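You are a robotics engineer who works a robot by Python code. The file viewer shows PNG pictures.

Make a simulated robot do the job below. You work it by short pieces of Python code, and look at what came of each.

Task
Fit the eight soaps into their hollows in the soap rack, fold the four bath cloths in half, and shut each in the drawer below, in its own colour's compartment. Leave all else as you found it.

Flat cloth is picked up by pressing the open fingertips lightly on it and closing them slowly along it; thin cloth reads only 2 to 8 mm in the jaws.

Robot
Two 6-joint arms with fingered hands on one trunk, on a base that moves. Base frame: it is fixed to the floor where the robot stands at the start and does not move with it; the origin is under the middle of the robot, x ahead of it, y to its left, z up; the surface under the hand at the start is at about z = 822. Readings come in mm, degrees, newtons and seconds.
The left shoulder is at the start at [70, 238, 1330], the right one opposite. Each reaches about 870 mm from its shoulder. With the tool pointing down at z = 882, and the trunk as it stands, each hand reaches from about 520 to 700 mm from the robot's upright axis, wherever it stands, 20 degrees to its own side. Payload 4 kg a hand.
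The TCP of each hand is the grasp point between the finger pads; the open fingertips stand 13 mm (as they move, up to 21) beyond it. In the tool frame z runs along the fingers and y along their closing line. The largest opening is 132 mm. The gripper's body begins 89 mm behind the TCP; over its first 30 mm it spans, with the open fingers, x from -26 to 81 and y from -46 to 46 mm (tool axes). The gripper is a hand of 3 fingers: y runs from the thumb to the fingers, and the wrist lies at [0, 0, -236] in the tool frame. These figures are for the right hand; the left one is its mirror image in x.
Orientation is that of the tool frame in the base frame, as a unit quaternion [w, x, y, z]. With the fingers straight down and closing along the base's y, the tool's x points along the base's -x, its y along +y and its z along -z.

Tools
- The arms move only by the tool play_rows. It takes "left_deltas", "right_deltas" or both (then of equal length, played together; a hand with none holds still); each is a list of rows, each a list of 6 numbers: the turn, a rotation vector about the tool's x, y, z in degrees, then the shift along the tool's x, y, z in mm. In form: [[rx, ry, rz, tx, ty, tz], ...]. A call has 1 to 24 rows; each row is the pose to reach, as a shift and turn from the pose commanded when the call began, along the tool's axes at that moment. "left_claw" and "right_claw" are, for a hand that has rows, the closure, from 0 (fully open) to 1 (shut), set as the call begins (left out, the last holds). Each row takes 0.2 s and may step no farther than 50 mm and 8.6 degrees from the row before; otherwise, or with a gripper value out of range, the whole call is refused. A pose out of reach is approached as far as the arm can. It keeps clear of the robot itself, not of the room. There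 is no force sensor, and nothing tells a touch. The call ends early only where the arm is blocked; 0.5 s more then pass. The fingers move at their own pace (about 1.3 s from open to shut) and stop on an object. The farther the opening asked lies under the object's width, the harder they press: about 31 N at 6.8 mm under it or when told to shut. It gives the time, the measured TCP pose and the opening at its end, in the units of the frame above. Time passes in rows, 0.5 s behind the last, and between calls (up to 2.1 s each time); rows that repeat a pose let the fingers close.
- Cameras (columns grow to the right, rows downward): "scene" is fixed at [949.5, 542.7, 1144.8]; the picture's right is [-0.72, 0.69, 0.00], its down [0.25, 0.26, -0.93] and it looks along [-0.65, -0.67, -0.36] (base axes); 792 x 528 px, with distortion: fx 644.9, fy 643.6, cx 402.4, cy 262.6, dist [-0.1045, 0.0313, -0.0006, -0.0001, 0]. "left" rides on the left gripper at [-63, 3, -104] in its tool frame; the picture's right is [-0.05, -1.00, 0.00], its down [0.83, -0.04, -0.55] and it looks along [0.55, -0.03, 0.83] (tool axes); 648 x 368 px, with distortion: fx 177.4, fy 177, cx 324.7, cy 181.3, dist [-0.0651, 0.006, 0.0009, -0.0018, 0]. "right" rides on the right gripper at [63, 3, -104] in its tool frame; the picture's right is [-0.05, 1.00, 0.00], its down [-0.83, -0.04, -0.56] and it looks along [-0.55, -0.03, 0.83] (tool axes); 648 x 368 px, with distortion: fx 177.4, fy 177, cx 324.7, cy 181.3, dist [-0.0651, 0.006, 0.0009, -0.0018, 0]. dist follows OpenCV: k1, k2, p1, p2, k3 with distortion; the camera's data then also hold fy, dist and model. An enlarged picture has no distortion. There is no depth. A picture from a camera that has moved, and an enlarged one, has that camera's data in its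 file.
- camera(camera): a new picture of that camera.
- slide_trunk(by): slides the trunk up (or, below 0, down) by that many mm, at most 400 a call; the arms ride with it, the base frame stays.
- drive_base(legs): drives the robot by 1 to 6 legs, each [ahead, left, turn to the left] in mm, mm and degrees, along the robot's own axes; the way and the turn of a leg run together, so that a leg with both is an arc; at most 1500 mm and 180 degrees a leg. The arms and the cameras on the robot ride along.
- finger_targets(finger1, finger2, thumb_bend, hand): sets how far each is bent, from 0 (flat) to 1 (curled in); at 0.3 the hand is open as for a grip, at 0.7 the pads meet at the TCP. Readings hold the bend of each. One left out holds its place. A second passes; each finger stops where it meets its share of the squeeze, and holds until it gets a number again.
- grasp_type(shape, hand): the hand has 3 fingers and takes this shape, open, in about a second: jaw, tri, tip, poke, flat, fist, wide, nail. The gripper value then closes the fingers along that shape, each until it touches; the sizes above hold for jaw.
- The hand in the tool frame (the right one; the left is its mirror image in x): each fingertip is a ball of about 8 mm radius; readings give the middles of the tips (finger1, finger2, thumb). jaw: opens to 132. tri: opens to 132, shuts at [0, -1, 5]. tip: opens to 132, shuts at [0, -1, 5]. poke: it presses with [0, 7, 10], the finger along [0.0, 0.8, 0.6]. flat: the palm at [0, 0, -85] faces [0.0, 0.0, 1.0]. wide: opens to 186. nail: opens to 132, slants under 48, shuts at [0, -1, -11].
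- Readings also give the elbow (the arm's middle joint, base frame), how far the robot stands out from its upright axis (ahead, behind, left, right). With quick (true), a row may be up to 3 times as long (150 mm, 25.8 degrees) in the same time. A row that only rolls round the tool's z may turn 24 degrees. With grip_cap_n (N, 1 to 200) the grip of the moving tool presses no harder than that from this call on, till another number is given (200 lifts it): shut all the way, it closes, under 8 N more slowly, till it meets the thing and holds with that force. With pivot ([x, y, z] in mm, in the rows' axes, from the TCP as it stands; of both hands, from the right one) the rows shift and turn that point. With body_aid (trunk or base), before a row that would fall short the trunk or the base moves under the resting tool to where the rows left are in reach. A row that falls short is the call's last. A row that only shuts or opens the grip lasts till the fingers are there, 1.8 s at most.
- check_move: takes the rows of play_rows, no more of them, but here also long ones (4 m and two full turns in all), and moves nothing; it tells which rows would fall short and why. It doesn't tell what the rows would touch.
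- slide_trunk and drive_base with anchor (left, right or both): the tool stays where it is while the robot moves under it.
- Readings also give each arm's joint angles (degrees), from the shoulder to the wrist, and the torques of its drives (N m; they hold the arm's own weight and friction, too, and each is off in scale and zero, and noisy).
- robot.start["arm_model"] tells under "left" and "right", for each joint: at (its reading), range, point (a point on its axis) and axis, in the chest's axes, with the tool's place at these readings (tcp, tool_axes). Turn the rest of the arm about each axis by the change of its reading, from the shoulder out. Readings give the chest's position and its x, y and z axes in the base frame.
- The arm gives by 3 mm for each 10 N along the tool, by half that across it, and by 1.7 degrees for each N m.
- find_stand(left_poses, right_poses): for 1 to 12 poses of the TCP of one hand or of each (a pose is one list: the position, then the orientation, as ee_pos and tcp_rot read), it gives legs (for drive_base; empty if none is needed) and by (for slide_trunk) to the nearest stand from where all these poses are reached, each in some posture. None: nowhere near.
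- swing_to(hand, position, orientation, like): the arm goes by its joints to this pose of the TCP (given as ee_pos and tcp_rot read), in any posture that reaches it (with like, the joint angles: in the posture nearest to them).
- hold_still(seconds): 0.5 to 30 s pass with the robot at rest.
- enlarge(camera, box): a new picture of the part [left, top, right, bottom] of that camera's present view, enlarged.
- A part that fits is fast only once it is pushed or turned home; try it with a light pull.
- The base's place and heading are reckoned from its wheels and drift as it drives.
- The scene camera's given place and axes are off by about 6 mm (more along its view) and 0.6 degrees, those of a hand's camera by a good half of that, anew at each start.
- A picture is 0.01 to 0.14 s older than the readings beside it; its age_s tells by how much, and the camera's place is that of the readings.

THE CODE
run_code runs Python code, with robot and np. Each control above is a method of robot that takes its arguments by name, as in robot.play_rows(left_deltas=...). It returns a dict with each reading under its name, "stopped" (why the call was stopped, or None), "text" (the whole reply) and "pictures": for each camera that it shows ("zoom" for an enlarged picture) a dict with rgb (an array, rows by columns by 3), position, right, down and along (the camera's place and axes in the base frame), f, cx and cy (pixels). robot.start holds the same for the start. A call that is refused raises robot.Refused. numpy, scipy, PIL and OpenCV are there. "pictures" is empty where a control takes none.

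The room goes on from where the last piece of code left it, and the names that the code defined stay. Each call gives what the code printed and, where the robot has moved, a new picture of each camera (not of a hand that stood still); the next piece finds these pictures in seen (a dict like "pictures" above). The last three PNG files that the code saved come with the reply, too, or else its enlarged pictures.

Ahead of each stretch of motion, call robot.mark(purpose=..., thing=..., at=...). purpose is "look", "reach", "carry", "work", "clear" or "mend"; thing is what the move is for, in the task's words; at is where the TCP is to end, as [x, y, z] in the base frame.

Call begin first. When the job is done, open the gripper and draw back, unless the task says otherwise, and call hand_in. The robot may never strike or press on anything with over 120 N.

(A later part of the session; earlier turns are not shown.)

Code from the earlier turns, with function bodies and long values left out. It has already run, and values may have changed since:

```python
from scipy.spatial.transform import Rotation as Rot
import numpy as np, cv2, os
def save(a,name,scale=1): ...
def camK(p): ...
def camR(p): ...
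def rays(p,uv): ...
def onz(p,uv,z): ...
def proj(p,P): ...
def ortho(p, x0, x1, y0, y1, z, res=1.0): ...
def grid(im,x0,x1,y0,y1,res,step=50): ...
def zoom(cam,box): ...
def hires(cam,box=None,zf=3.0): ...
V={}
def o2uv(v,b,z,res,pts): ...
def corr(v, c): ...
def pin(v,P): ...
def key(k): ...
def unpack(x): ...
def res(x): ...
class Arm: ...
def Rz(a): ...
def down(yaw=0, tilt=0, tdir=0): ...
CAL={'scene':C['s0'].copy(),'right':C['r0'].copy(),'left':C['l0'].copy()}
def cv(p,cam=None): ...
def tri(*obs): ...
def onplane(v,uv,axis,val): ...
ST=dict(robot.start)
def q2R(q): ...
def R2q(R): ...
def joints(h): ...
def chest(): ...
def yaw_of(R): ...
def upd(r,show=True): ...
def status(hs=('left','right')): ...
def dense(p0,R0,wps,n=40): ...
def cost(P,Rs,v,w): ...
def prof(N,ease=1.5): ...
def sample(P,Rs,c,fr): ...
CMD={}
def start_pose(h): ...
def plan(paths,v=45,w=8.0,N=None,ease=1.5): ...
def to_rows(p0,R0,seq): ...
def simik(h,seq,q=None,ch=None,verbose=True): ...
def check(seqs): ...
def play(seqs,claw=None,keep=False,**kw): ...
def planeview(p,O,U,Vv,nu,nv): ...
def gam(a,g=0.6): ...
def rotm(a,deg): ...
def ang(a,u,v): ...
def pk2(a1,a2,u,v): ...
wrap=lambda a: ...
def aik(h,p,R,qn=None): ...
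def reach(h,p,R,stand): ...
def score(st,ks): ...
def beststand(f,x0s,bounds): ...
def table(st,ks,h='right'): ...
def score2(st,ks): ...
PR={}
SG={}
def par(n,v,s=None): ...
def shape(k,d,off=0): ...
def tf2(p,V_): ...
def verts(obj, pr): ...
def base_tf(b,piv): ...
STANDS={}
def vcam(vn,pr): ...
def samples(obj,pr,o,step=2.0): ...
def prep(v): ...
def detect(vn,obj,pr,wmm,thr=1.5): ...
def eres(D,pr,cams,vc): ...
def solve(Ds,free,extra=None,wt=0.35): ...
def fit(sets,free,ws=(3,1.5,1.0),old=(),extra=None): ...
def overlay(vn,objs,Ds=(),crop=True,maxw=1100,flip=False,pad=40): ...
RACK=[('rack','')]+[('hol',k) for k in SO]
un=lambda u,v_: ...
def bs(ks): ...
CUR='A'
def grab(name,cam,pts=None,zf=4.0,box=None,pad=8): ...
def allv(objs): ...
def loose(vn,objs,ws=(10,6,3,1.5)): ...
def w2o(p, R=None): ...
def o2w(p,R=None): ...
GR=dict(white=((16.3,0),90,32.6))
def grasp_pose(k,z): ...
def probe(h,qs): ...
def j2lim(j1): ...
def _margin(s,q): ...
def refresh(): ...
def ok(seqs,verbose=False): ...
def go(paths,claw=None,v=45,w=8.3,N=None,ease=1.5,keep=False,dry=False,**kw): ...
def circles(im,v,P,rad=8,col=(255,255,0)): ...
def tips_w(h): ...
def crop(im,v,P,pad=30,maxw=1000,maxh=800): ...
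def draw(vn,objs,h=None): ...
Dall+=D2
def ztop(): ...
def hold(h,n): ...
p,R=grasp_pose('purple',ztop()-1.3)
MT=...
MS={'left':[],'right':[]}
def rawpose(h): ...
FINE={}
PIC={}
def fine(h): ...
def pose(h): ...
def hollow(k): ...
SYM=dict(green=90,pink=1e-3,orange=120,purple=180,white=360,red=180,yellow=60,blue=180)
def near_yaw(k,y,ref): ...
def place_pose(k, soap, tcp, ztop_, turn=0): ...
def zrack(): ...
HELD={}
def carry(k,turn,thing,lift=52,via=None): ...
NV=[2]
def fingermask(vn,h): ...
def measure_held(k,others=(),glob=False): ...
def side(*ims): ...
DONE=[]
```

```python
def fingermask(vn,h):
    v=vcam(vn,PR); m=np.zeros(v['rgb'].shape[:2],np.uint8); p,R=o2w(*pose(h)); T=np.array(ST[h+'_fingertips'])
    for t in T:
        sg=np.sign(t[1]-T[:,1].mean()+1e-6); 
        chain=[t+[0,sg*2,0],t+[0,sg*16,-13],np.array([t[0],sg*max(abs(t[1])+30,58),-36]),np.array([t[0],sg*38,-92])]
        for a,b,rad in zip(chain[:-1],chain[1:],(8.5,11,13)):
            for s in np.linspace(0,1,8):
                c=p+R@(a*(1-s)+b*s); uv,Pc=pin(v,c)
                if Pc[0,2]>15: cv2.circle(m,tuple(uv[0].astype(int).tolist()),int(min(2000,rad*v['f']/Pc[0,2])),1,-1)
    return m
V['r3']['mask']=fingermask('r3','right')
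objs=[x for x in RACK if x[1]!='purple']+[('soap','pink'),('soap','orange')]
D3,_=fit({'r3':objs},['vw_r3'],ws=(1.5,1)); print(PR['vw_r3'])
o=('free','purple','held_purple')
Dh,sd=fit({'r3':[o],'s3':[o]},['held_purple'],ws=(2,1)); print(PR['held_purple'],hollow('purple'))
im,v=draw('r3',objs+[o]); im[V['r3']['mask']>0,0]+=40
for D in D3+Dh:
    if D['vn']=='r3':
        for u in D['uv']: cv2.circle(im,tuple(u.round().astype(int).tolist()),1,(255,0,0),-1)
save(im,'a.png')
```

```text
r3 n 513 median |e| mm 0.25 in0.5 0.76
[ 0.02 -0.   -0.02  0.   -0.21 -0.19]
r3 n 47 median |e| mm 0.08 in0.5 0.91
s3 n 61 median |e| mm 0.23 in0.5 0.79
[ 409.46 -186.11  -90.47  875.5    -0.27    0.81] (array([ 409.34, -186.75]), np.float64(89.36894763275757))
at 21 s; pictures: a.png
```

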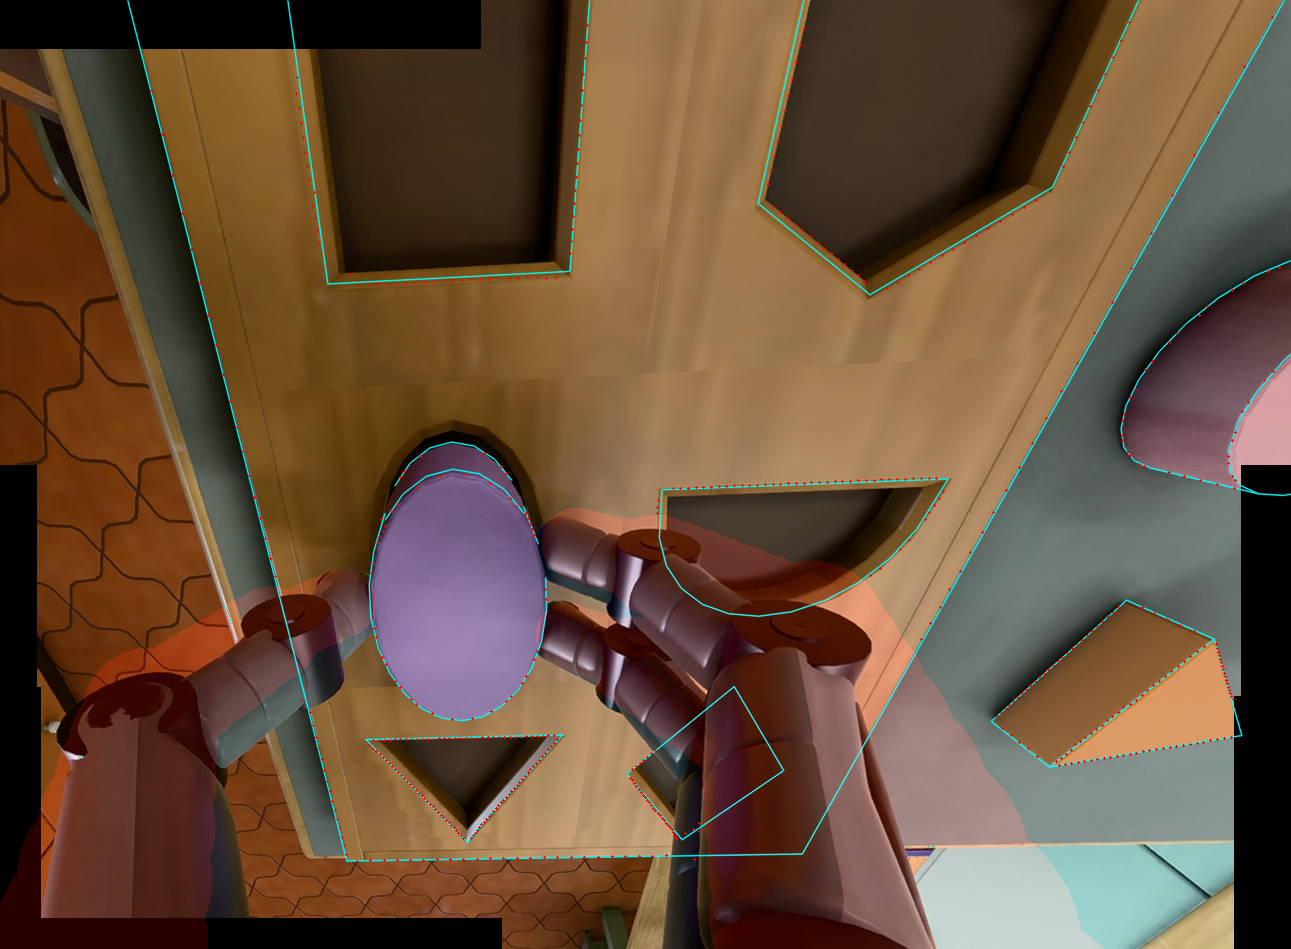

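```python
def insert(k,depth,thing,opengap,release=True):
    H=PR['held_'+k]; tcp=o2w(*pose('right'))
    S=np.r_[H[:4],H[4:]*0.5]
    p,R=place_pose(k,S,tcp,zrack()+PR['hs'][0]-depth)
    p0=pose('right')[0]; print('shift',p-p0)
    robot.mark(purpose='carry',thing=thing,at=p.tolist())
    r=go({'right':[(np.r_[p[:2],p0[2]-4],R),(p,R)]},v=6,ease=0.5,keep=True)
    print('torques',ST['right_joint torques'])
    if release:
        robot.mark(purpose='clear',thing=thing,at=p.tolist())
        r=play(hold('right',1),claw={'right':1-opengap/132},keep=True)
    CMD.clear()
def seated(k):
    NV[0]+=1; sn='s%d'%NV[0]; rn='r%d'%NV[0]; xy,yw=hollow(k); nm='in_'+k; H=PR['held_'+k]
    par(nm,[*xy,near_yaw(k,yw,H[2]),zrack()+12.3,0,0],[2,2,.01 if k=='pink' else 3,4,4,4]); o=('top',k,nm)
    grab(sn,'scene',verts(('free',k,nm),PR),6.0,pad=14)
    Dh,sd=fit({sn:[o]},[nm],ws=(3,1.5,1)); Q=PR[nm]
    print(k,'off',Q[:2]-xy,'top over rack %.1f'%(Q[3]-zrack()),'tilt',Q[4:],'sd',sd[nm].round(1))
    im,v=draw(sn,[o]); return crop(im,v,verts(('free',k,nm),PR),60,600,520)
_verts,_samples=verts,samples
def verts(obj,pr): return _verts(('free',)+obj[1:],pr) if obj[0]=='top' else _verts(obj,pr)
def samples(obj,pr,o,step=2.0):
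    if obj[0]!='top': return _samples(obj,pr,o,step)
    S=_samples(('free',)+obj[1:],pr,o,step); return S[(S[:,3]<2)|((S[:,3]==3)&(S[:,2]<.4))]
insert('purple',5.0,'purple oval soap',56)
save(seated('purple'),'a.png')
```

```text
shift [ -0.1   -0.63 -14.44]
right n 4 ik err 0.0 margins [ 26.  35.  24. 143.  38. 159.] max step 1 end q [-39.  25. 118.  20. -76.  12.]
right at [ 409.67 -181.98  858.83] err [0.1 2.8 0.3] [-0.1  0.4 -0.4] gap 36.8
torques [-1.15, 2.15, 0.23, 4.41, 0.16, 0.09, -0.04]
right at [ 409.65 -181.99  859.04] err [0.1 2.8 0.5] [-0.1  0.4 -0.4] gap 55.3
s4 n 41 median |e| mm 0.08 in0.5 0.90
purple off [-0.45  0.27] top over rack 13.5 tilt [-0.66  0.79] sd [1.2 1.6 1.9 0.7 0.9 1.1]
at 24 s; pictures: scene, right, a.png
```

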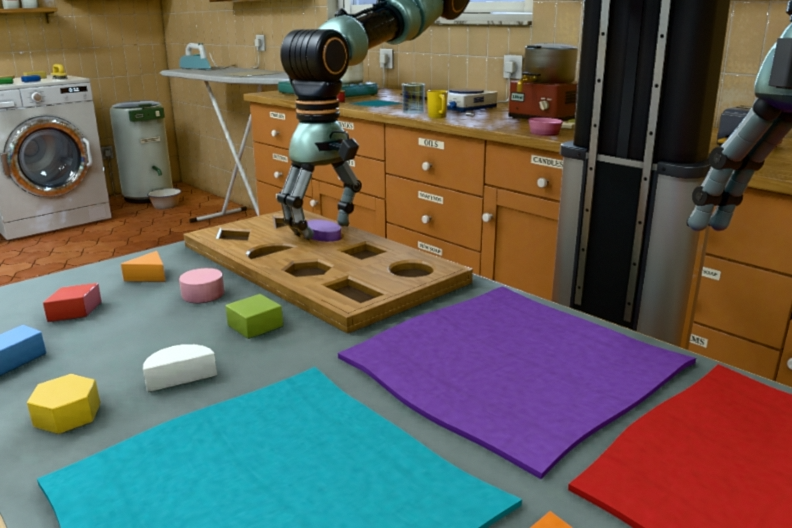

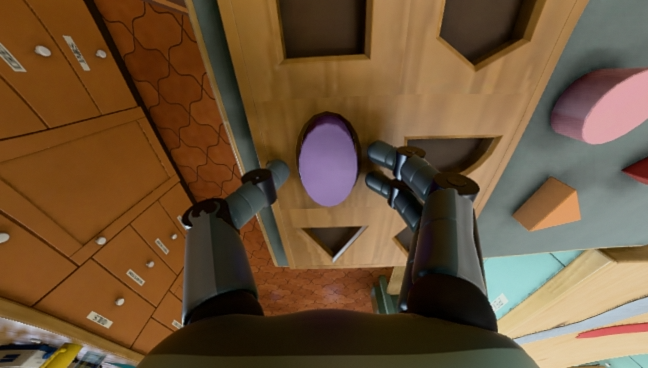

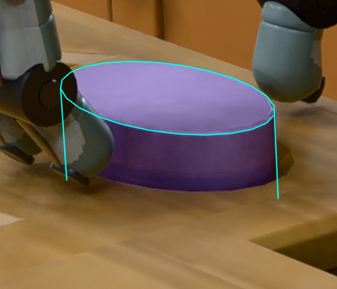

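```python
grab('r4','right',box=(190,0,560,275),zf=3.0); V['r4']['mask']=fingermask('r4','right')
objs=[x for x in RACK if x[1]!='purple']+[('soap','pink'),('soap','orange')]
D4=loose('r4',objs,(4,2,1)); v=vcam('r4',PR); n=dict(PR); n['vw_r4']=np.zeros(6); print('world shift',v['position']-vcam('r4',n)['position'])
o=('top','purple','in_purple'); Dh,sd=fit({'r4':[o],'s4':[o]},['in_purple'],ws=(2,1)); Q=PR['in_purple']; print(Q,Q[3]-zrack(),sd['in_purple'],hollow('purple'))
print(rawpose('right')[0],pose('right')[0]); print(np.array(MS['right']))
b=(350,560,-130,60); v=vcam('s1',PR)
c=tf2(PR['rack'],np.array([[PR['racksz'][0],PR['racksz'][1]]]))[0]; u=np.array([np.sin(np.radians(PR['rack'][2])),-np.cos(np.radians(PR['rack'][2])),0])
im=planeview(v,np.r_[c,zrack()+3]-u*5,u*.1,(0,0,-.1),800,260); save(im,'a.png')
```

```text
r4 n 462 median |e| mm 0.19 in0.5 0.79
r4 loose [-0.26 -0.03 -0.06 -0.55  0.35 -0.01]
world shift [-0.57 -0.25  0.2 ]
r4 n 37 median |e| mm 0.07 in0.5 1.00
s4 n 41 median |e| mm 0.05 in0.5 0.80
[ 408.66 -186.04  -91.6   855.18   -0.49    0.7 ] 13.477513268787561 [0.27 0.48 1.22 0.32 0.74 1.11] (array([ 409.34, -186.75]), np.float64(89.36894763275757))
[ 408.4 -183.2  858.7] [ 409.65 -181.99  859.04]
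[[  63.48    2.59 -103.41  -25.96  -27.34   90.01]
 [  60.78    3.28 -103.71  -25.94  -27.33   89.96]
 [  64.34    4.36 -104.03  -25.73  -27.19   90.01]
 [  64.33    4.34 -104.03  -25.73  -27.21   90.02]]
at 24 s; pictures: a.png
```

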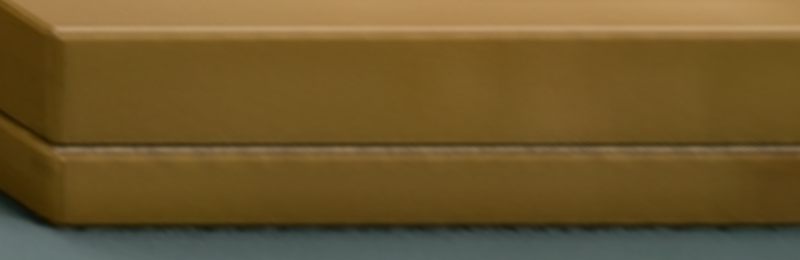

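```python
DONE.append('purple')
VWS=np.array([.12,.12,.12,.7,.7,.7])
for n in PR:
    if n.startswith('vw_'): SG[n]=(np.zeros(6),VWS.copy())
def grab(name,cam,pts=None,zf=4.0,box=None,pad=8):
    if pts is not None:
        p=robot.camera(camera=cam)['pictures'][cam]; uv=proj(p,pts); box=(*(uv.min(0)-pad),*(uv.max(0)+pad))
    v=hires(cam,box,zf); V[name]=v
    if cam!='scene':
        v['stand']=CUR; par('vw_'+name,np.zeros(6),VWS); v['tcp']=pose(cam)
    return v
Dall=[D for D in Dall if D['vn']!='r3']+D3+D4
def globfit():
    fr=[n for n in PR if not n.startswith(('held','in_')) and (not n.startswith('vw_') or any(D['vn']==n[3:] for D in Dall))]; sd=solve(Dall,fr)
    for n in ['cam_right','cam_left','cam_scene','st_'+CUR,'zt','hs','hr','rack']: print(n,PR[n],sd[n].round(1))
    for c in CAL: CAL[c]=PR['cam_'+c].copy()
globfit()
def blend(a,b,w): return a[0]*(1-w)+b[0]*w, a[1]@Rot.from_rotvec(Rot.from_matrix(a[1].T@b[1]).as_rotvec()*w).as_matrix()
def pose(h):
    if h not in FINE or FINE[h][0]!=ST['time_s']: fine(h)
    return blend(FINE[h][1:],rawpose(h),0.5)
def play(seqs,claw=None,keep=False,quiet=False,**kw):
    n=len(next(iter(seqs.values()))); k=int(np.ceil(n/24)); cuts=np.linspace(0,n,k+1).round().astype(int); r=None
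    st={h:start_pose(h) for h in seqs}
    for a,b in zip(cuts[:-1],cuts[1:]):
        args={h+'_deltas':to_rows(*st[h],s[a:b]) for h,s in seqs.items()}
        if claw and a==0: args.update({h+'_claw':float(c) for h,c in claw.items()})
        r=upd(robot.play_rows(**args,**kw))
        st={h:s[b-1] for h,s in seqs.items()}
        if r.get('stopped') or 'out of reach' in r['text']: 
            for h in seqs: CMD.pop(h,None)
            return r
    for h in seqs:
        p,R=pose(h); e=p-st[h][0]; ea=np.degrees(Rot.from_matrix(R@st[h][1].T).as_rotvec())
        CMD[h]=st[h] if keep else blend(st[h],(p,R),0.5)
        if not quiet: print(h,'at',p,'err',e.round(1),ea.round(1),'gap',ST[h+'_finger_gap'])
    return r
def reach_soap(k,thing,z=None,gapx=15,lift=42):
    p,R=grasp_pose(k,ztop()-0.5 if z is None else z); p0,R0=start_pose('right'); d=p-p0; d[2]=0; u=d/np.linalg.norm(d); zt=895
    rv=Rot.from_matrix(R@R0.T).as_rotvec(); Rm=lambda s:Rot.from_rotvec(rv*s).as_matrix()@R0
    wps=[(p0+[0,0,16],R0),(np.r_[(p0+u*12)[:2],zt-6],Rm(.04)),(np.r_[(p0+u*50)[:2],zt+6],Rm(.2)),(np.r_[(p-u*45)[:2],zt+2],Rm(.88)),(np.r_[(p-u*8)[:2],zt-10],R)]
    if p[2]<870: wps+=[(np.r_[p[:2],870],R),(p,R)]
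    else: wps+=[(p,R)]
    robot.mark(purpose='reach',thing=thing,at=p.tolist())
    return go({'right':wps},v=42,ease=2,claw={'right':1-(GR[k][2]+gapx)/132})
def grip():
    r=play(hold('right',1),claw={'right':1},keep=True,grip_cap_n=12); print(ST['right_fingertips'])
GR['red']=((2.9,2.0),-144.9,40.4)
r=reach_soap('red','red diamond soap')
```

```text
cam_right [ 0.1  -0.44 -0.36 -1.68  1.85 -1.29] [0.1 0.1 0.1 0.8 0.9 0.8]
cam_left [-0.2   0.04 -0.15  2.85 -3.12  4.48] [0.1 0.1 0.1 0.8 0.9 1.1]
cam_scene [0.04 0.02 0.28 2.83 1.48 1.32] [0.  0.1 0.1 1.7 0.9 1.9]
st_A [ 0.49 -0.71 -0.13] [1.  1.2 0.1]
zt [822.58] [0.9]
hs [24.39] [0.1]
hr [18.97] [0.1]
rack [ 456.65 -139.42   -0.66] [1.  1.1 0.1]
right n 12 ik err 0.0 margins [ 26.  25.  22. 141.  20. 135.] max step 16 end q [ 33.  11.  41.   9. -75.  35.]
right at [ 764.92 -208.32  849.25] err [ 1.4 -0.3  2.8] [ 0.1 -0.4  0.1] gap 55.3
at 27 s; pictures: scene, right
```

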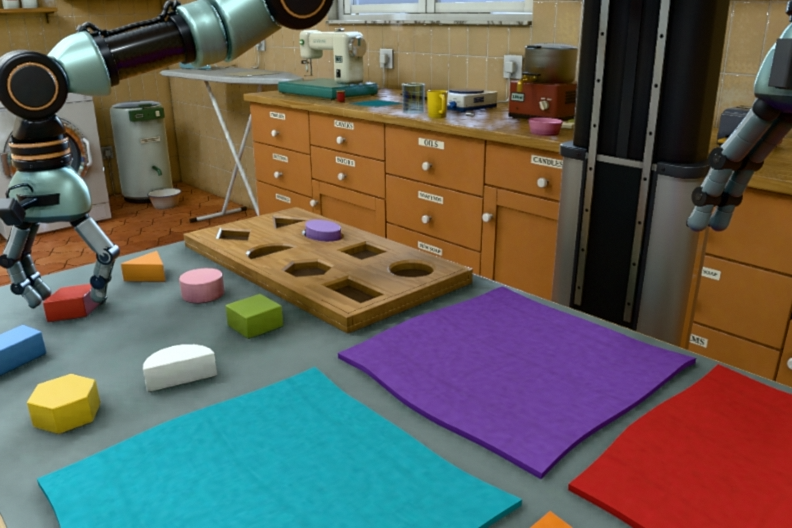

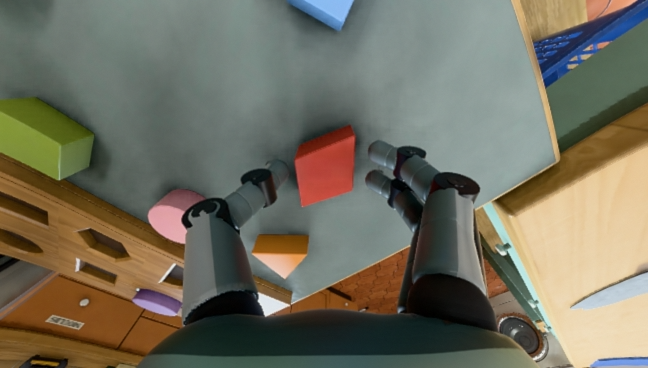

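```python
def vis_tcp(vn):
    v=vcam(vn,PR); h=v['cam']; c=PR['cam_'+h]
    Rc=camR(v)@Rot.from_rotvec(np.radians(c[:3])).as_matrix().T; pc=v['position']-Rc@c[3:]
    R=Rc@MT[h][1].T; return pc-R@MT[h][0],R
def look_soap(k,others=(),box=(220,0,560,270)):
    NV[0]+=1; rn,sn='r%d'%NV[0],'s%d'%NV[0]; o=('soap',k)
    grab(rn,'right',box=box,zf=3.0); V[rn]['mask']=fingermask(rn,'right')
    objs=[o]+list(others); D,_=fit({rn:objs},['vw_'+rn],ws=(4,2,1)); print(PR['vw_'+rn])
    tw=vis_tcp(rn); g=o2w(*grasp_pose(k,ztop()-.5)); print('grasp target in tool frame',tw[1].T@(g[0]-tw[0]),np.degrees(Rot.from_matrix(tw[1].T@g[1]).as_rotvec()))
    grab(sn,'scene',np.r_[tips_w('right'),verts(o,PR)],6.0)
    im,v=draw(rn,objs,'right'); a=crop(im,v,np.r_[verts(o,PR),tips_w('right')],70,520,520)
    im,v=draw(sn,[o]); circles(im,v,tw[0]+np.array(ST['right_fingertips'])@tw[1].T); b=crop(im,v,np.r_[verts(o,PR),tips_w('right')],60,520,520)
    save(side(a,b),'a.png'); return tw,g,D
tw,g,D=look_soap('red',[('soap','blue'),('soap','orange')]); print(rawpose('right')[0],FINE['right'][1],w2o(tw[0]))
```

```text
r5 n 236 median |e| mm 0.09 in0.5 1.00
[-0.01  0.05  0.01  0.6   0.65 -0.17]
grasp target in tool frame [-0.88 -2.27  2.62] [ 0.16 -0.26  0.17]
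[ 764.2 -208.5  849.9] [ 765.63 -208.15  848.59] [ 765.79 -208.98  849.1 ]
at 27 s; pictures: a.png
```

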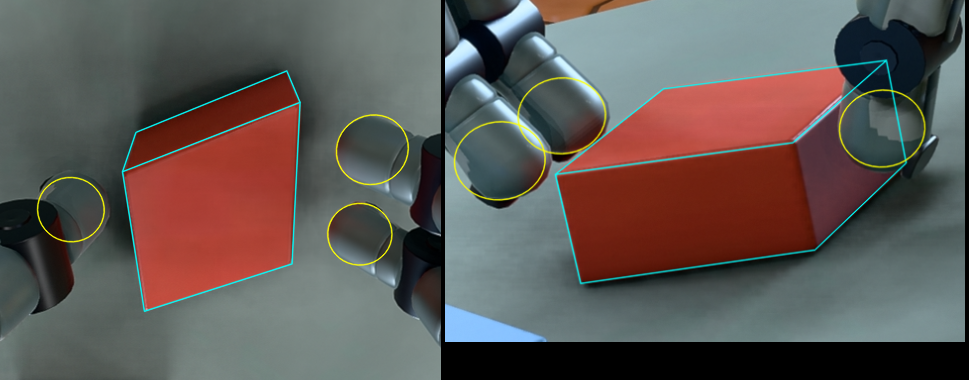

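```python
def finish_grasp(k,tw,g,thing):
    # move by the difference seen in the picture, then grip
    p0,R0=start_pose('right'); p=p0+R0@(tw[1].T@(g[0]-tw[0])); R=R0@(tw[1].T@g[1])
    robot.mark(purpose='reach',thing=thing,at=p.tolist())
    wps=[(p,R)] if p0[2]-p[2]<15 else [(np.r_[p[:2],p0[2]-12],R),(p,R)]
    go({'right':wps},v=18,ease=1,keep=True); grip(); HELD[k]=(np.r_[PR['pos_'+k],ztop()],g)
def carry(k,turn,thing,lift=50,via=None):
    p0,R0=start_pose('right'); soap,tcp=HELD[k]
    p,R=place_pose(k,soap,tcp,zrack()+PR['hs'][0]+9,turn)
    d=p-p0; d[2]=0; L=np.linalg.norm(d); u=d/L
    rv=Rot.from_matrix(R@R0.T).as_rotvec(); Rm=lambda s:Rot.from_rotvec(rv*s).as_matrix()@R0
    wps=[(p0+[0,0,20],R0),(p0+u*12+[0,0,lift-10],Rm(.04)),(p0+u*50+[0,0,lift],Rm(.2))]+([(np.r_[via,p0[2]+lift],Rm(.55))] if via is not None else [])+[(np.r_[(p-u*35)[:2],p0[2]+lift],Rm(.9)),(p+[0,0,10]-u*6,Rm(1)),(p,R)]
    robot.mark(purpose='carry',thing=thing,at=p.tolist())
    return go({'right':wps},v=42)
def measure_held(k,others=()):
    NV[0]+=1; rn,sn='r%d'%NV[0],'s%d'%NV[0]
    grab(rn,'right',box=(190,0,560,275),zf=3.0); V[rn]['mask']=fingermask(rn,'right')
    objs=[x for x in RACK if x[1]!=k and x[1] not in DONE]+list(others)
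    D,_=fit({rn:objs},['vw_'+rn],ws=(3,1.5,1)); print(PR['vw_'+rn]); p,R=vis_tcp(rn)
    soap,tcp=HELD[k]; Rd=R@tcp[1].T; c=p+Rd@(np.array([soap[0],soap[1],soap[3]])-tcp[0])
    nm='held_'+k; par(nm,[c[0],c[1],soap[2]+np.degrees(np.arctan2(Rd[1,0],Rd[0,0])),c[2],0,0],[3,3,.01 if k=='pink' else 5,1.5,2,2]); o=('free',k,nm); pred=PR[nm].copy()
    grab(sn,'scene',verts(o,PR),6.0,pad=14)
    Dh,sd=fit({rn:[o],sn:[o]},[nm],ws=(3,1.5,1))
    xy,yw=hollow(k); H=PR[nm]
    print('held',H,'pred',pred,'sd',sd[nm].round(1)); print('off hollow',H[:2]-xy,'yaw %.1f'%(H[2]-near_yaw(k,yw,H[2])),'bottom over rack %.1f'%(H[3]-PR['hs'][0]-zrack()))
    im,v=draw(rn,objs+[o,('hol',k)]); a=crop(im,v,np.r_[verts(o,PR),tips_w('right')],110,520,520)
    im,v=draw(sn,[o,('hol',k)]); b=crop(im,v,np.r_[verts(o,PR),verts(('hol',k),PR)],60,520,520)
    save(side(a,b),'a.png'); return rn
def insert(k,depth,thing,opengap,release=True):
    H=PR['held_'+k]; p0,R0=start_pose('right'); tcp=o2w(p0,R0)
    S=np.r_[H[:4],H[4:]*0.6]
    p,R=place_pose(k,S,tcp,zrack()+PR['hs'][0]-depth); print('shift',p-p0)
    robot.mark(purpose='carry',thing=thing,at=p.tolist())
    r=go({'right':[(np.r_[p[:2],p0[2]-4],R),(p,R)]},v=6,ease=0.5,keep=True)
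    if release:
        robot.mark(purpose='clear',thing=thing,at=p.tolist())
        r=play(hold('right',1),claw={'right':1-opengap/132})
finish_grasp('red',tw,g,'red diamond soap')
r=carry('red',78,'red diamond soap')
rn=measure_held('red',[('soap','pink'),('soap','orange')])
```

```text
right n 1 ik err 0.0 margins [ 98.  26.  41. 155.  39. 137.] max step 0 end q [ 32.  11.  43.   9. -76.  35.]
right at [ 761.6  -208.27  846.58] err [-0.4 -1.   1.3] [ 0.2 -0.5  0.2] gap 55.3
right at [ 761.95 -208.47  846.48] err [-0.  -1.2  1.3] [ 0.1 -0.5  0.2] gap 37.7
[[12.1, 26.0, 5.3], [-12.0, 26.0, 4.6], [0.0, -26.8, 4.3]]
right n 12 ik err 0.0 margins [ 41.  25.  38. 126.  23. 136.] max step 12 end q [-25.  41. 105.  37. -77. -25.]
right at [ 499.31 -278.15  873.71] err [-1.4 -0.7 -0.7] [-0.  -0.4 -0.1] gap 37.7
r6 n 276 median |e| mm 0.22 in0.5 0.93
[-0.03  0.01  0.05  0.08 -0.29 -0.48]
r6 n 85 median |e| mm 0.11 in0.5 0.92
s6 n 108 median |e| mm 0.19 in0.5 0.81
held [ 500.69 -282.46   88.62  874.59   -0.03    1.76] pred [ 501.04 -282.76   89.28  874.3     0.      0.  ] sd [0.2 0.3 0.5 0.2 0.6 0.7]
off hollow [-1.14 -0.45] yaw -0.7 bottom over rack 8.6
at 32 s; pictures: scene, right, a.png
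```

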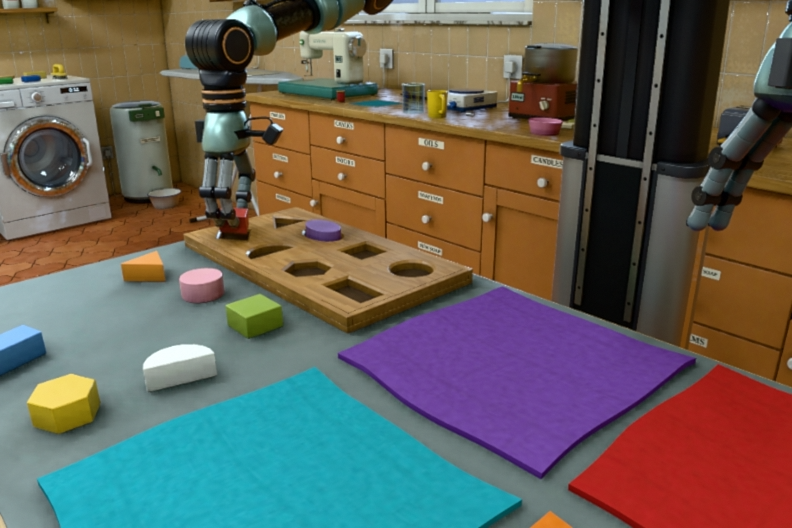

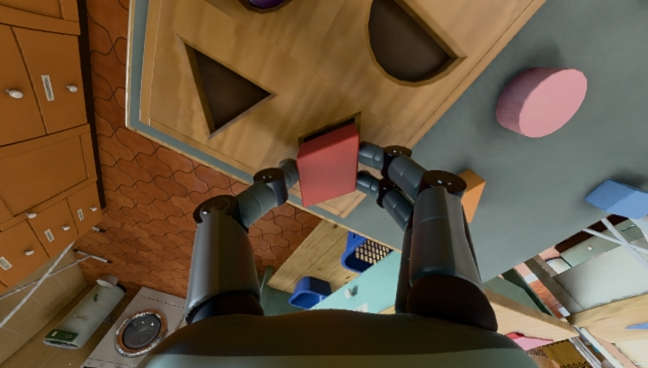

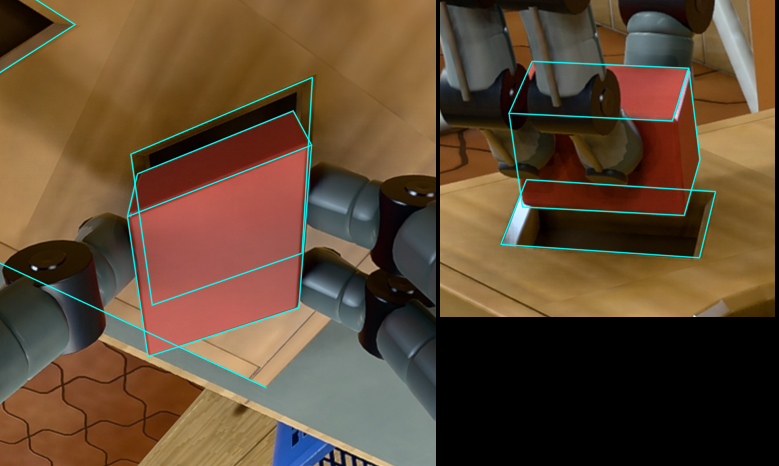

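```python
insert('red',7.5,'red diamond soap',56)
a=seated('red'); Q=PR['in_red']
if Q[3]-zrack()<15:
    DONE.append('red')
    GR['orange']=((2.0,0),-90,42)
    r=reach_soap('orange','orange triangular soap',z=876,gapx=16)
    tw,g,D=look_soap('orange',[('soap','pink')],box=(150,0,520,270))
save(a,'b.png')
```

```text
shift [  1.11   0.44 -16.17]
right n 4 ik err 0.0 margins [ 41.  49.  39. 127.  40. 145.] max step 1 end q [-24.  38. 102.  35. -74. -27.]
right at [ 501.21 -277.81  858.16] err [ 0.1 -0.5  0.3] [-0.2  0.1  0. ] gap 37.7
right at [ 501.27 -277.84  858.43] err [ 0.1 -0.5  0.5] [-0.2  0.1  0. ] gap 55.5
s7 n 71 median |e| mm 0.28 in0.5 0.65
red off [0.14 0.01] top over rack 13.6 tilt [-0.68  0.49] sd [1.  1.7 1.3 0.7 1.  1.3]
right n 10 ik err 0.0 margins [ 41.  33.  38. 126.  25. 147.] max step 7 end q [  7.  22.  81.  22. -89.  13.]
right at [ 650.97 -253.59  876.61] err [-0.3  0.3  0.6] [ 0.2  0.1 -0. ] gap 57.8
r8 n 171 median |e| mm 0.11 in0.5 0.99
[-0.01  0.11  0.06  1.66  0.3  -0.32]
grasp target in tool frame [-0.11 -1.2  30.49] [-0.01 -0.06 -0.01]
at 37 s; pictures: scene, right, a.png, b.png
```

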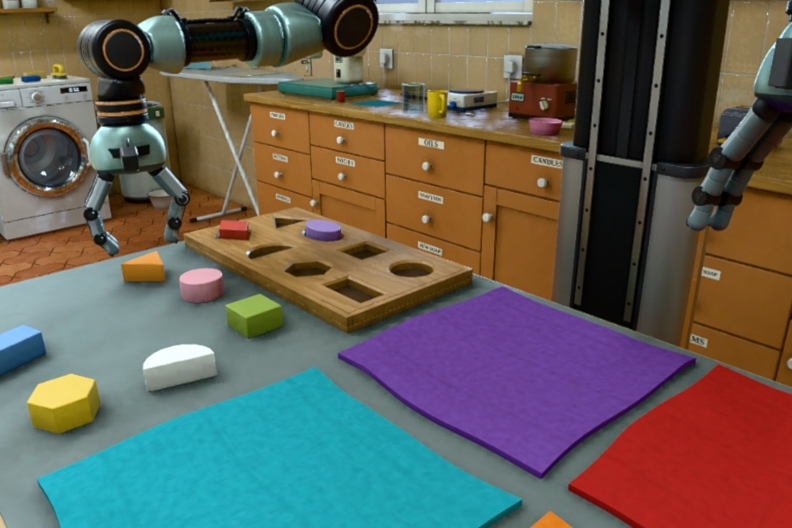

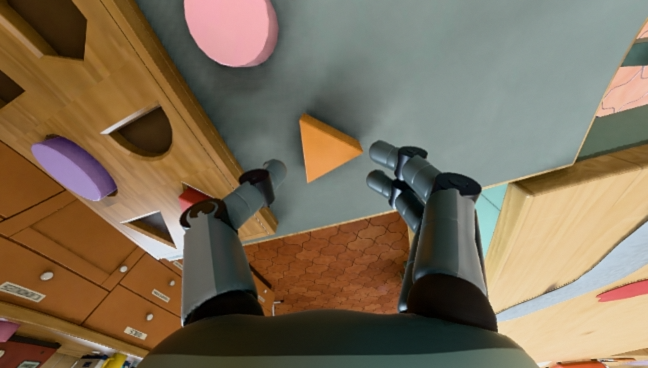

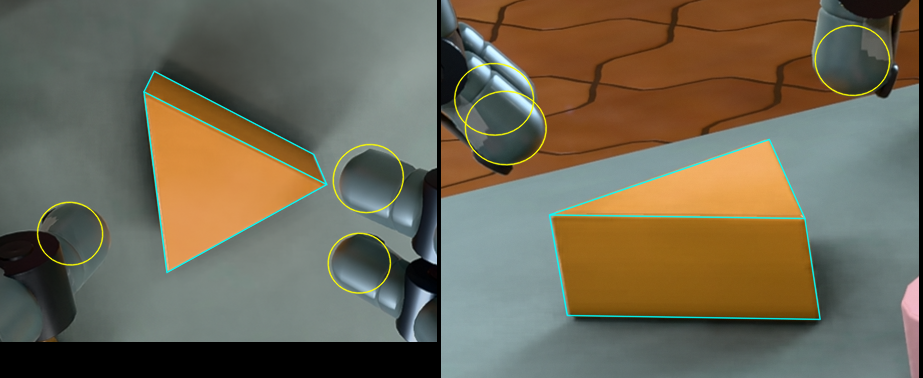

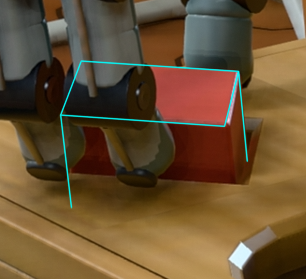

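```python
finish_grasp('orange',tw,g,'orange triangular soap')
T=np.array(ST['right_fingertips'])
if 32<ST['right_finger_gap']<42 and abs(T[0,1]-T[1,1])<5:
    r=carry('orange',46,'orange triangular soap',lift=50)
    rn=measure_held('orange')
```

```text
right n 3 ik err 0.0 margins [ 73.  32.  64. 142.  28. 159.] max step 3 end q [  7.  21.  75.  20. -84.  12.]
right at [ 652.03 -254.32  845.87] err [ 2.1 -0.8  0.1] [ 0.2  0.1 -0. ] gap 57.8
right at [ 651.08 -254.35  845.33] err [ 1.2 -0.9 -0.5] [ 0.2 -0.  -0. ] gap 35.3
[[11.8, 25.3, 4.9], [-11.6, 21.6, 5.9], [0.0, -29.0, 3.8]]
right n 9 ik err 0.0 margins [ 20.  33.  29. 122.  25. 159.] max step 9 end q [-46.  53. 114.  40. -61.  -8.]
right at [ 411.83 -278.1   875.51] err [ 0.8 -0.3  1.1] [-0.  -0.1  0.1] gap 32.7
r9 n 136 median |e| mm 0.23 in0.5 0.85
[ 0.04 -0.05  0.04 -0.48 -0.24  0.53]
r9 n 99 median |e| mm 0.11 in0.5 0.99
s9 n 85 median |e| mm 0.15 in0.5 0.93
held [ 406.65 -281.36   29.48  876.77   -0.55    0.5 ] pred [ 408.8  -281.01   29.38  876.09    0.      0.  ] sd [0.2 0.3 0.6 0.2 0.6 0.7]
off hollow [-1.75 -1.16] yaw 0.1 bottom over rack 10.8
at 42 s; pictures: scene, right, a.png
```

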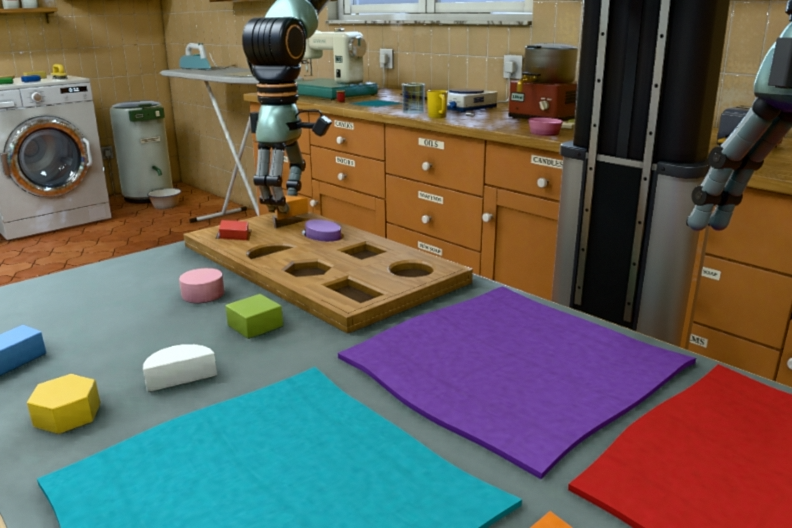

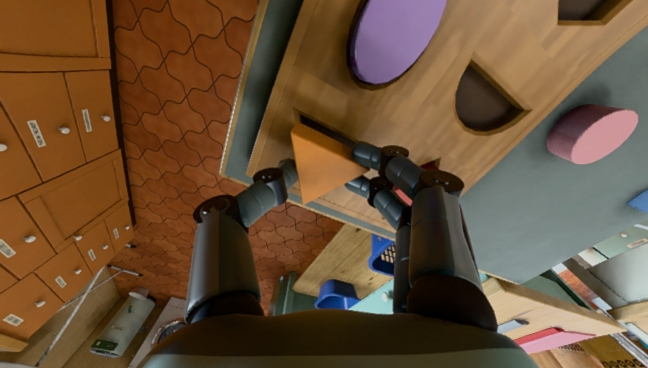

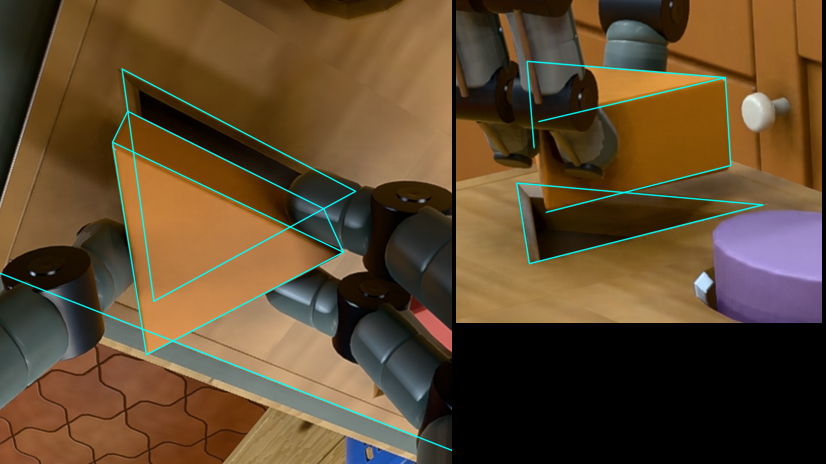

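```python
insert('orange',7.0,'orange triangular soap',54)
a=seated('orange'); Q=PR['in_orange']
if Q[3]-zrack()<15:
    DONE.append('orange')
    p,R=grasp_pose('white',884); dB=np.array([73,96,0.]); p0,R0=start_pose('right'); pe=p-dB
    rv=Rot.from_matrix(R@R0.T).as_rotvec(); Rm=lambda s:Rot.from_rotvec(rv*s).as_matrix()@R0; u=(pe-p0)*[1,1,0]; u/=np.linalg.norm(u)
    robot.mark(purpose='reach',thing='white half-round soap',at=p.tolist())
    r=go({'right':[(p0+[0,0,16],R0),(np.r_[(p0+u*14)[:2],888],Rm(.04)),(np.r_[(p0+u*60)[:2],897],Rm(.2)),(pe,R)]},v=42,claw={'right':1-47/132})
    r=upd(robot.drive_base(legs=[[73,96,0]])); CMD.clear(); status()
save(a,'b.png')
```

```text
shift [  1.77   1.16 -17.79]
right n 4 ik err 0.0 margins [ 21.  58.  30. 125.  53. 160.] max step 2 end q [-43.  47. 111.  38. -62. -12.]
right at [ 414.1  -276.75  857.2 ] err [0.9 0.  0. ] [ 0.1 -0.   0.1] gap 32.7
right at [ 414.11 -276.59  857.44] err [0.9 0.2 0.3] [ 0.1 -0.   0.1] gap 54.1
s10 n 56 median |e| mm 0.15 in0.5 0.84
orange off [-0.42  0.25] top over rack 13.2 tilt [-0.81  1.34] sd [1.3 1.7 2.7 0.7 1.1 1.5]
right n 10 ik err 0.0 margins [ 21.   8.  27. 124.  19.  98.] max step 11 end q [  7.  -3.  87.  -4. -94. -74.]
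right at [662.5  -83.44 882.84] err [ 0.8 -2.1 -1.2] [-0.3  0.1  0.1] gap 46.9
left [530.12 528.01 995.05] yaw 155.2 z [ 0.11 -0.   -0.99] gap 131.8 q [-37.6  38.9 141.9  26.9 -91.  -85.4]
right [736.39  14.39 881.99] yaw -15.2 z [-0.   -0.01 -1.  ] gap 46.9 q [  6.8  -3.1  87.7  -3.3 -94.5 -74.6]
t 49.4 base [279.1, 228.7, 0.1] chest z 1438.3
at 49 s; pictures: scene, right, left, b.png
```

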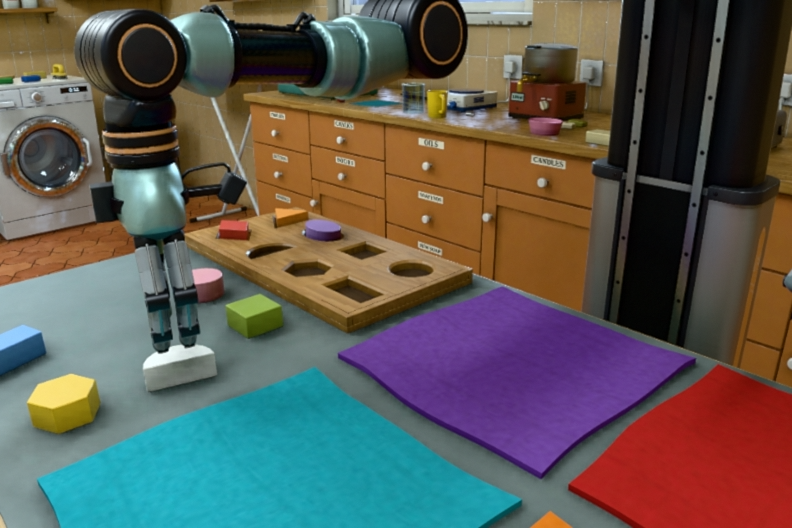

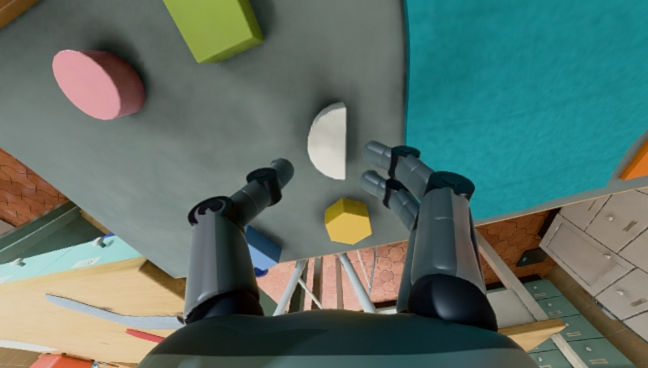

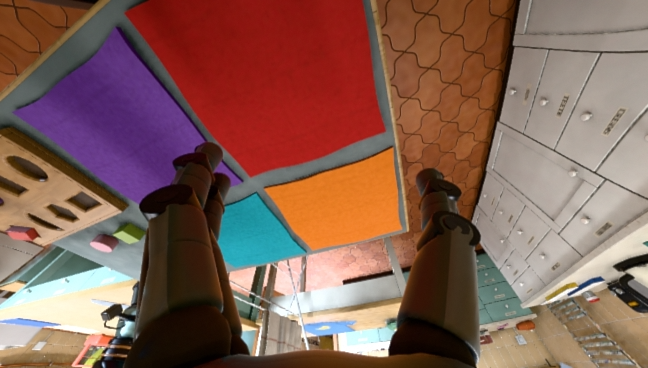

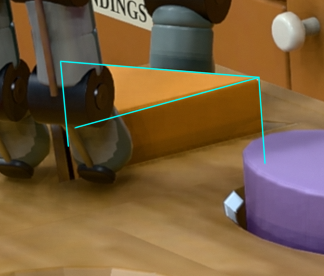

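```python
def new_stand(name):
    global CUR
    b=ST['robot x, y, heading'][:2]; w=o2w([*b,0])[:2]-b; yw=PR['st_'+CUR][2]
    STANDS[name]=b; par('st_'+name,[*w,yw],[4,4,.4]); CUR=name
new_stand('B')
grab('rB','right',box=(40,0,400,270),zf=3.0); V['rB']['mask']=fingermask('rB','right')
grab('lB','left',box=(0,0,470,290),zf=3.0); V['lB']['mask']=fingermask('lB','left')
so=[('soap',k) for k in('white','yellow','green','pink')]
ro=[x for x in RACK if x[1] not in DONE]+[('soap','green'),('soap','pink')]
fit({'rB':so},['st_B'],ws=(6,3))
DB,sd=fit({'rB':so,'lB':ro},['st_B','vw_rB','vw_lB'],ws=(3,1.5,1)); print(PR['st_B'],PR['vw_rB'],PR['vw_lB'])
tw=vis_tcp('rB'); g=o2w(*grasp_pose('white',ztop()-.5)); print(tw[1].T@(g[0]-tw[0]),np.degrees(Rot.from_matrix(tw[1].T@g[1]).as_rotvec()))
im,v=draw('rB',so,'right'); a=crop(im,v,np.r_[allv(so[:2]),tips_w('right')],50,500,500)
im,v=draw('lB',ro); save(side(a,crop(im,v,allv(ro),20,600,500)),'a.png')
```

```text
rB n 330 median |e| mm 0.15 in0.5 0.93
rB n 331 median |e| mm 0.08 in0.5 0.97
lB n 390 median |e| mm 0.15 in0.5 0.94
[ 1.92 -0.08 -0.21] [ 0.07  0.03 -0.01 -0.09 -0.39  0.07] [-0.04  0.07 -0.02  0.15  0.26  0.17]
[ 2.46 -0.75 35.77] [-0.45 -0.11  0.07]
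at 49 s; pictures: a.png
```

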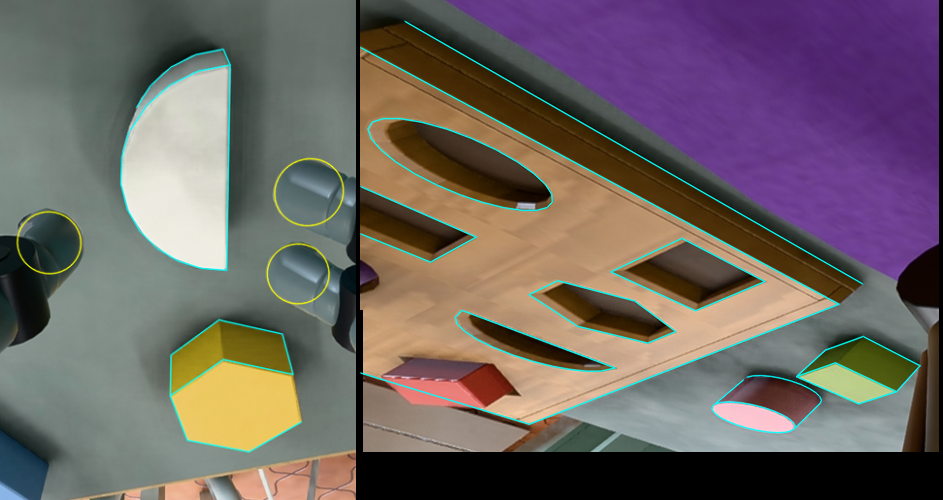

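```python
Dall+=DB
for z in(858,876,896): print(reach('right',(503,-190,z),down(-1),(279,229,0,109)))
assert reach('right',(503,-190,896),down(-1),(279,229,0,109))[1]>2
finish_grasp('white',tw,g,'white half-round soap')
if 28<ST['right_finger_gap']<35:
    r=carry('white',15,'white half-round soap',lift=46)
    rn=measure_held('white',[('soap','pink')])
```

```text
(array([-40.17,  47.63, 108.82,  39.06, -63.79, -73.57]), np.float64(13.687240519434312))
(array([-42.77,  52.96, 112.27,  41.33, -62.74, -69.08]), np.float64(11.02130594872716))
(array([-46.35,  60.6 , 115.93,  44.11, -60.01, -62.87]), np.float64(7.199560804518967))
right n 4 ik err 0.0 margins [ 73.   8.  58. 161.  22.  98.] max step 2 end q [  7.  -3.  80.  -3. -88. -74.]
right at [731.71  12.55 845.69] err [-2.  -1.5 -0.5] [ 0.1 -0.1  0. ] gap 46.9
right at [731.59  12.34 845.9 ] err [-2.1 -1.7 -0.3] [ 0.1 -0.1  0. ] gap 30.1
[[12.0, 23.7, 5.1], [-13.2, 23.2, 5.4], [0.1, -23.2, 4.0]]
right n 10 ik err 0.0 margins [ 25.   8.  29. 123.  18.  94.] max step 11 end q [-41.  52. 112.  41. -64. -71.]
right at [ 502.88 -190.99  873.11] err [ 0.1 -1.8 -1.3] [ 0.1 -0.2 -0.3] gap 29.3
r11 n 300 median |e| mm 0.25 in0.5 0.72
[-0.    0.16 -0.13  0.04 -0.53 -0.11]
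r11 n 60 median |e| mm 0.15 in0.5 0.95
s11 n 80 median |e| mm 0.12 in0.5 0.85
held [ 503.49 -175.76  -89.2   873.09   -0.65   -0.11] pred [ 503.03 -176.1   -90.75  873.66    0.      0.  ] sd [0.3 0.2 0.6 0.3 1.  0.6]
off hollow [ 0.14 -1.46] yaw 1.5 bottom over rack 7.1
at 55 s; pictures: scene, right, a.png
```

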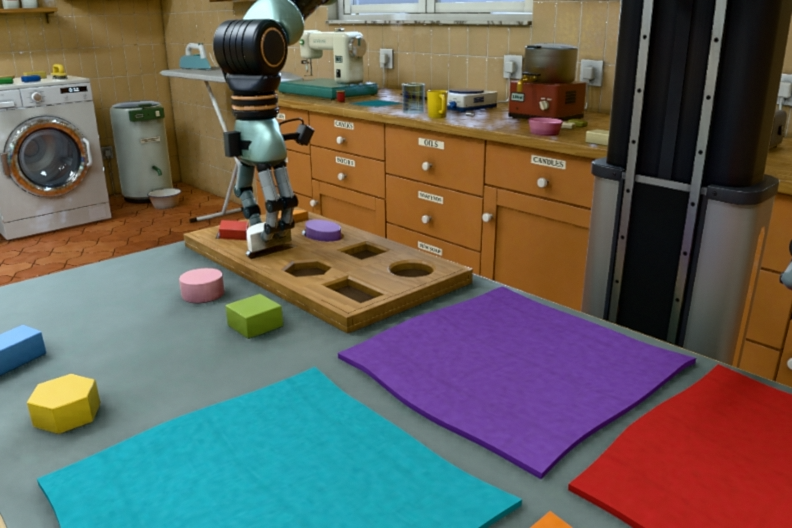

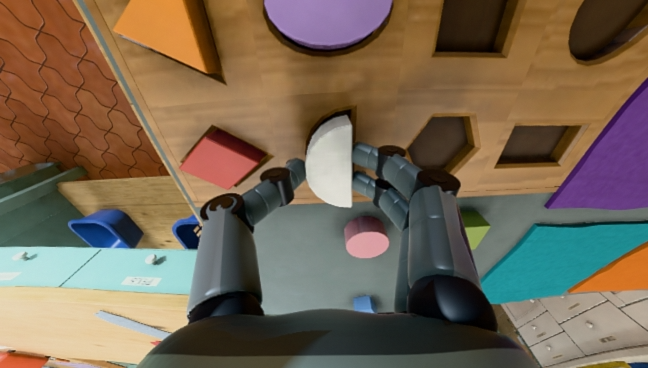

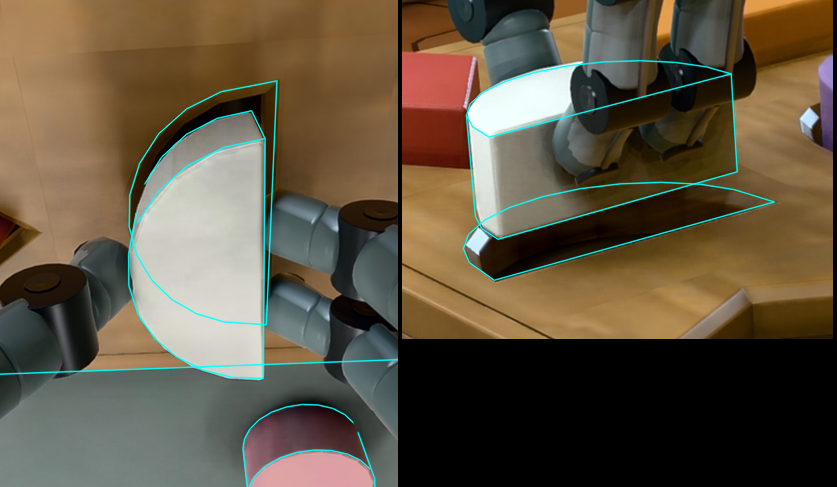

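```python
insert('white',7.0,'white half-round soap',48)
a=seated('white'); Q=PR['in_white']
if Q[3]-zrack()<15:
    DONE.append('white')
    GR['yellow']=((0,0),0,49.9)
    r=reach_soap('yellow','yellow hexagonal soap',z=876,gapx=14)
    tw,g,D=look_soap('yellow',[('soap','blue')],box=(120,0,480,270))
save(a,'b.png')
```

```text
shift [ -0.53   1.47 -14.25]
right n 4 ik err 0.0 margins [ 25.  58.  33. 123.  51.  99.] max step 1 end q [-40.  48. 109.  40. -64. -73.]
right at [ 500.36 -188.7   858.96] err [-2.  -0.1 -0.6] [-0.   0.1  0.1] gap 29.3
right at [ 500.37 -188.83  859.17] err [-2.  -0.2 -0.4] [-0.   0.1  0.1] gap 47.3
s12 n 43 median |e| mm 0.08 in0.5 0.77
white off [-0.76  0.35] top over rack 13.1 tilt [-0.87  0.35] sd [1.1 1.7 2.4 0.9 1.3 1.2]
right n 13 ik err 0.0 margins [ 25.  12.  30. 122.  18.  84.] max step 10 end q [ 29.  -2.  55.  -2. -84. -86.]
right at [839.08   7.4  878.45] err [ 1.1 -1.1  2.5] [-0.1 -0.1  0. ] gap 62.8
r13 n 178 median |e| mm 0.09 in0.5 0.98
[ 0.    0.07 -0.03  1.19  0.03 -0.86]
grasp target in tool frame [ 1.04 -0.17 31.86] [-0.08  0.18  0.06]
at 61 s; pictures: scene, right, a.png, b.png
```

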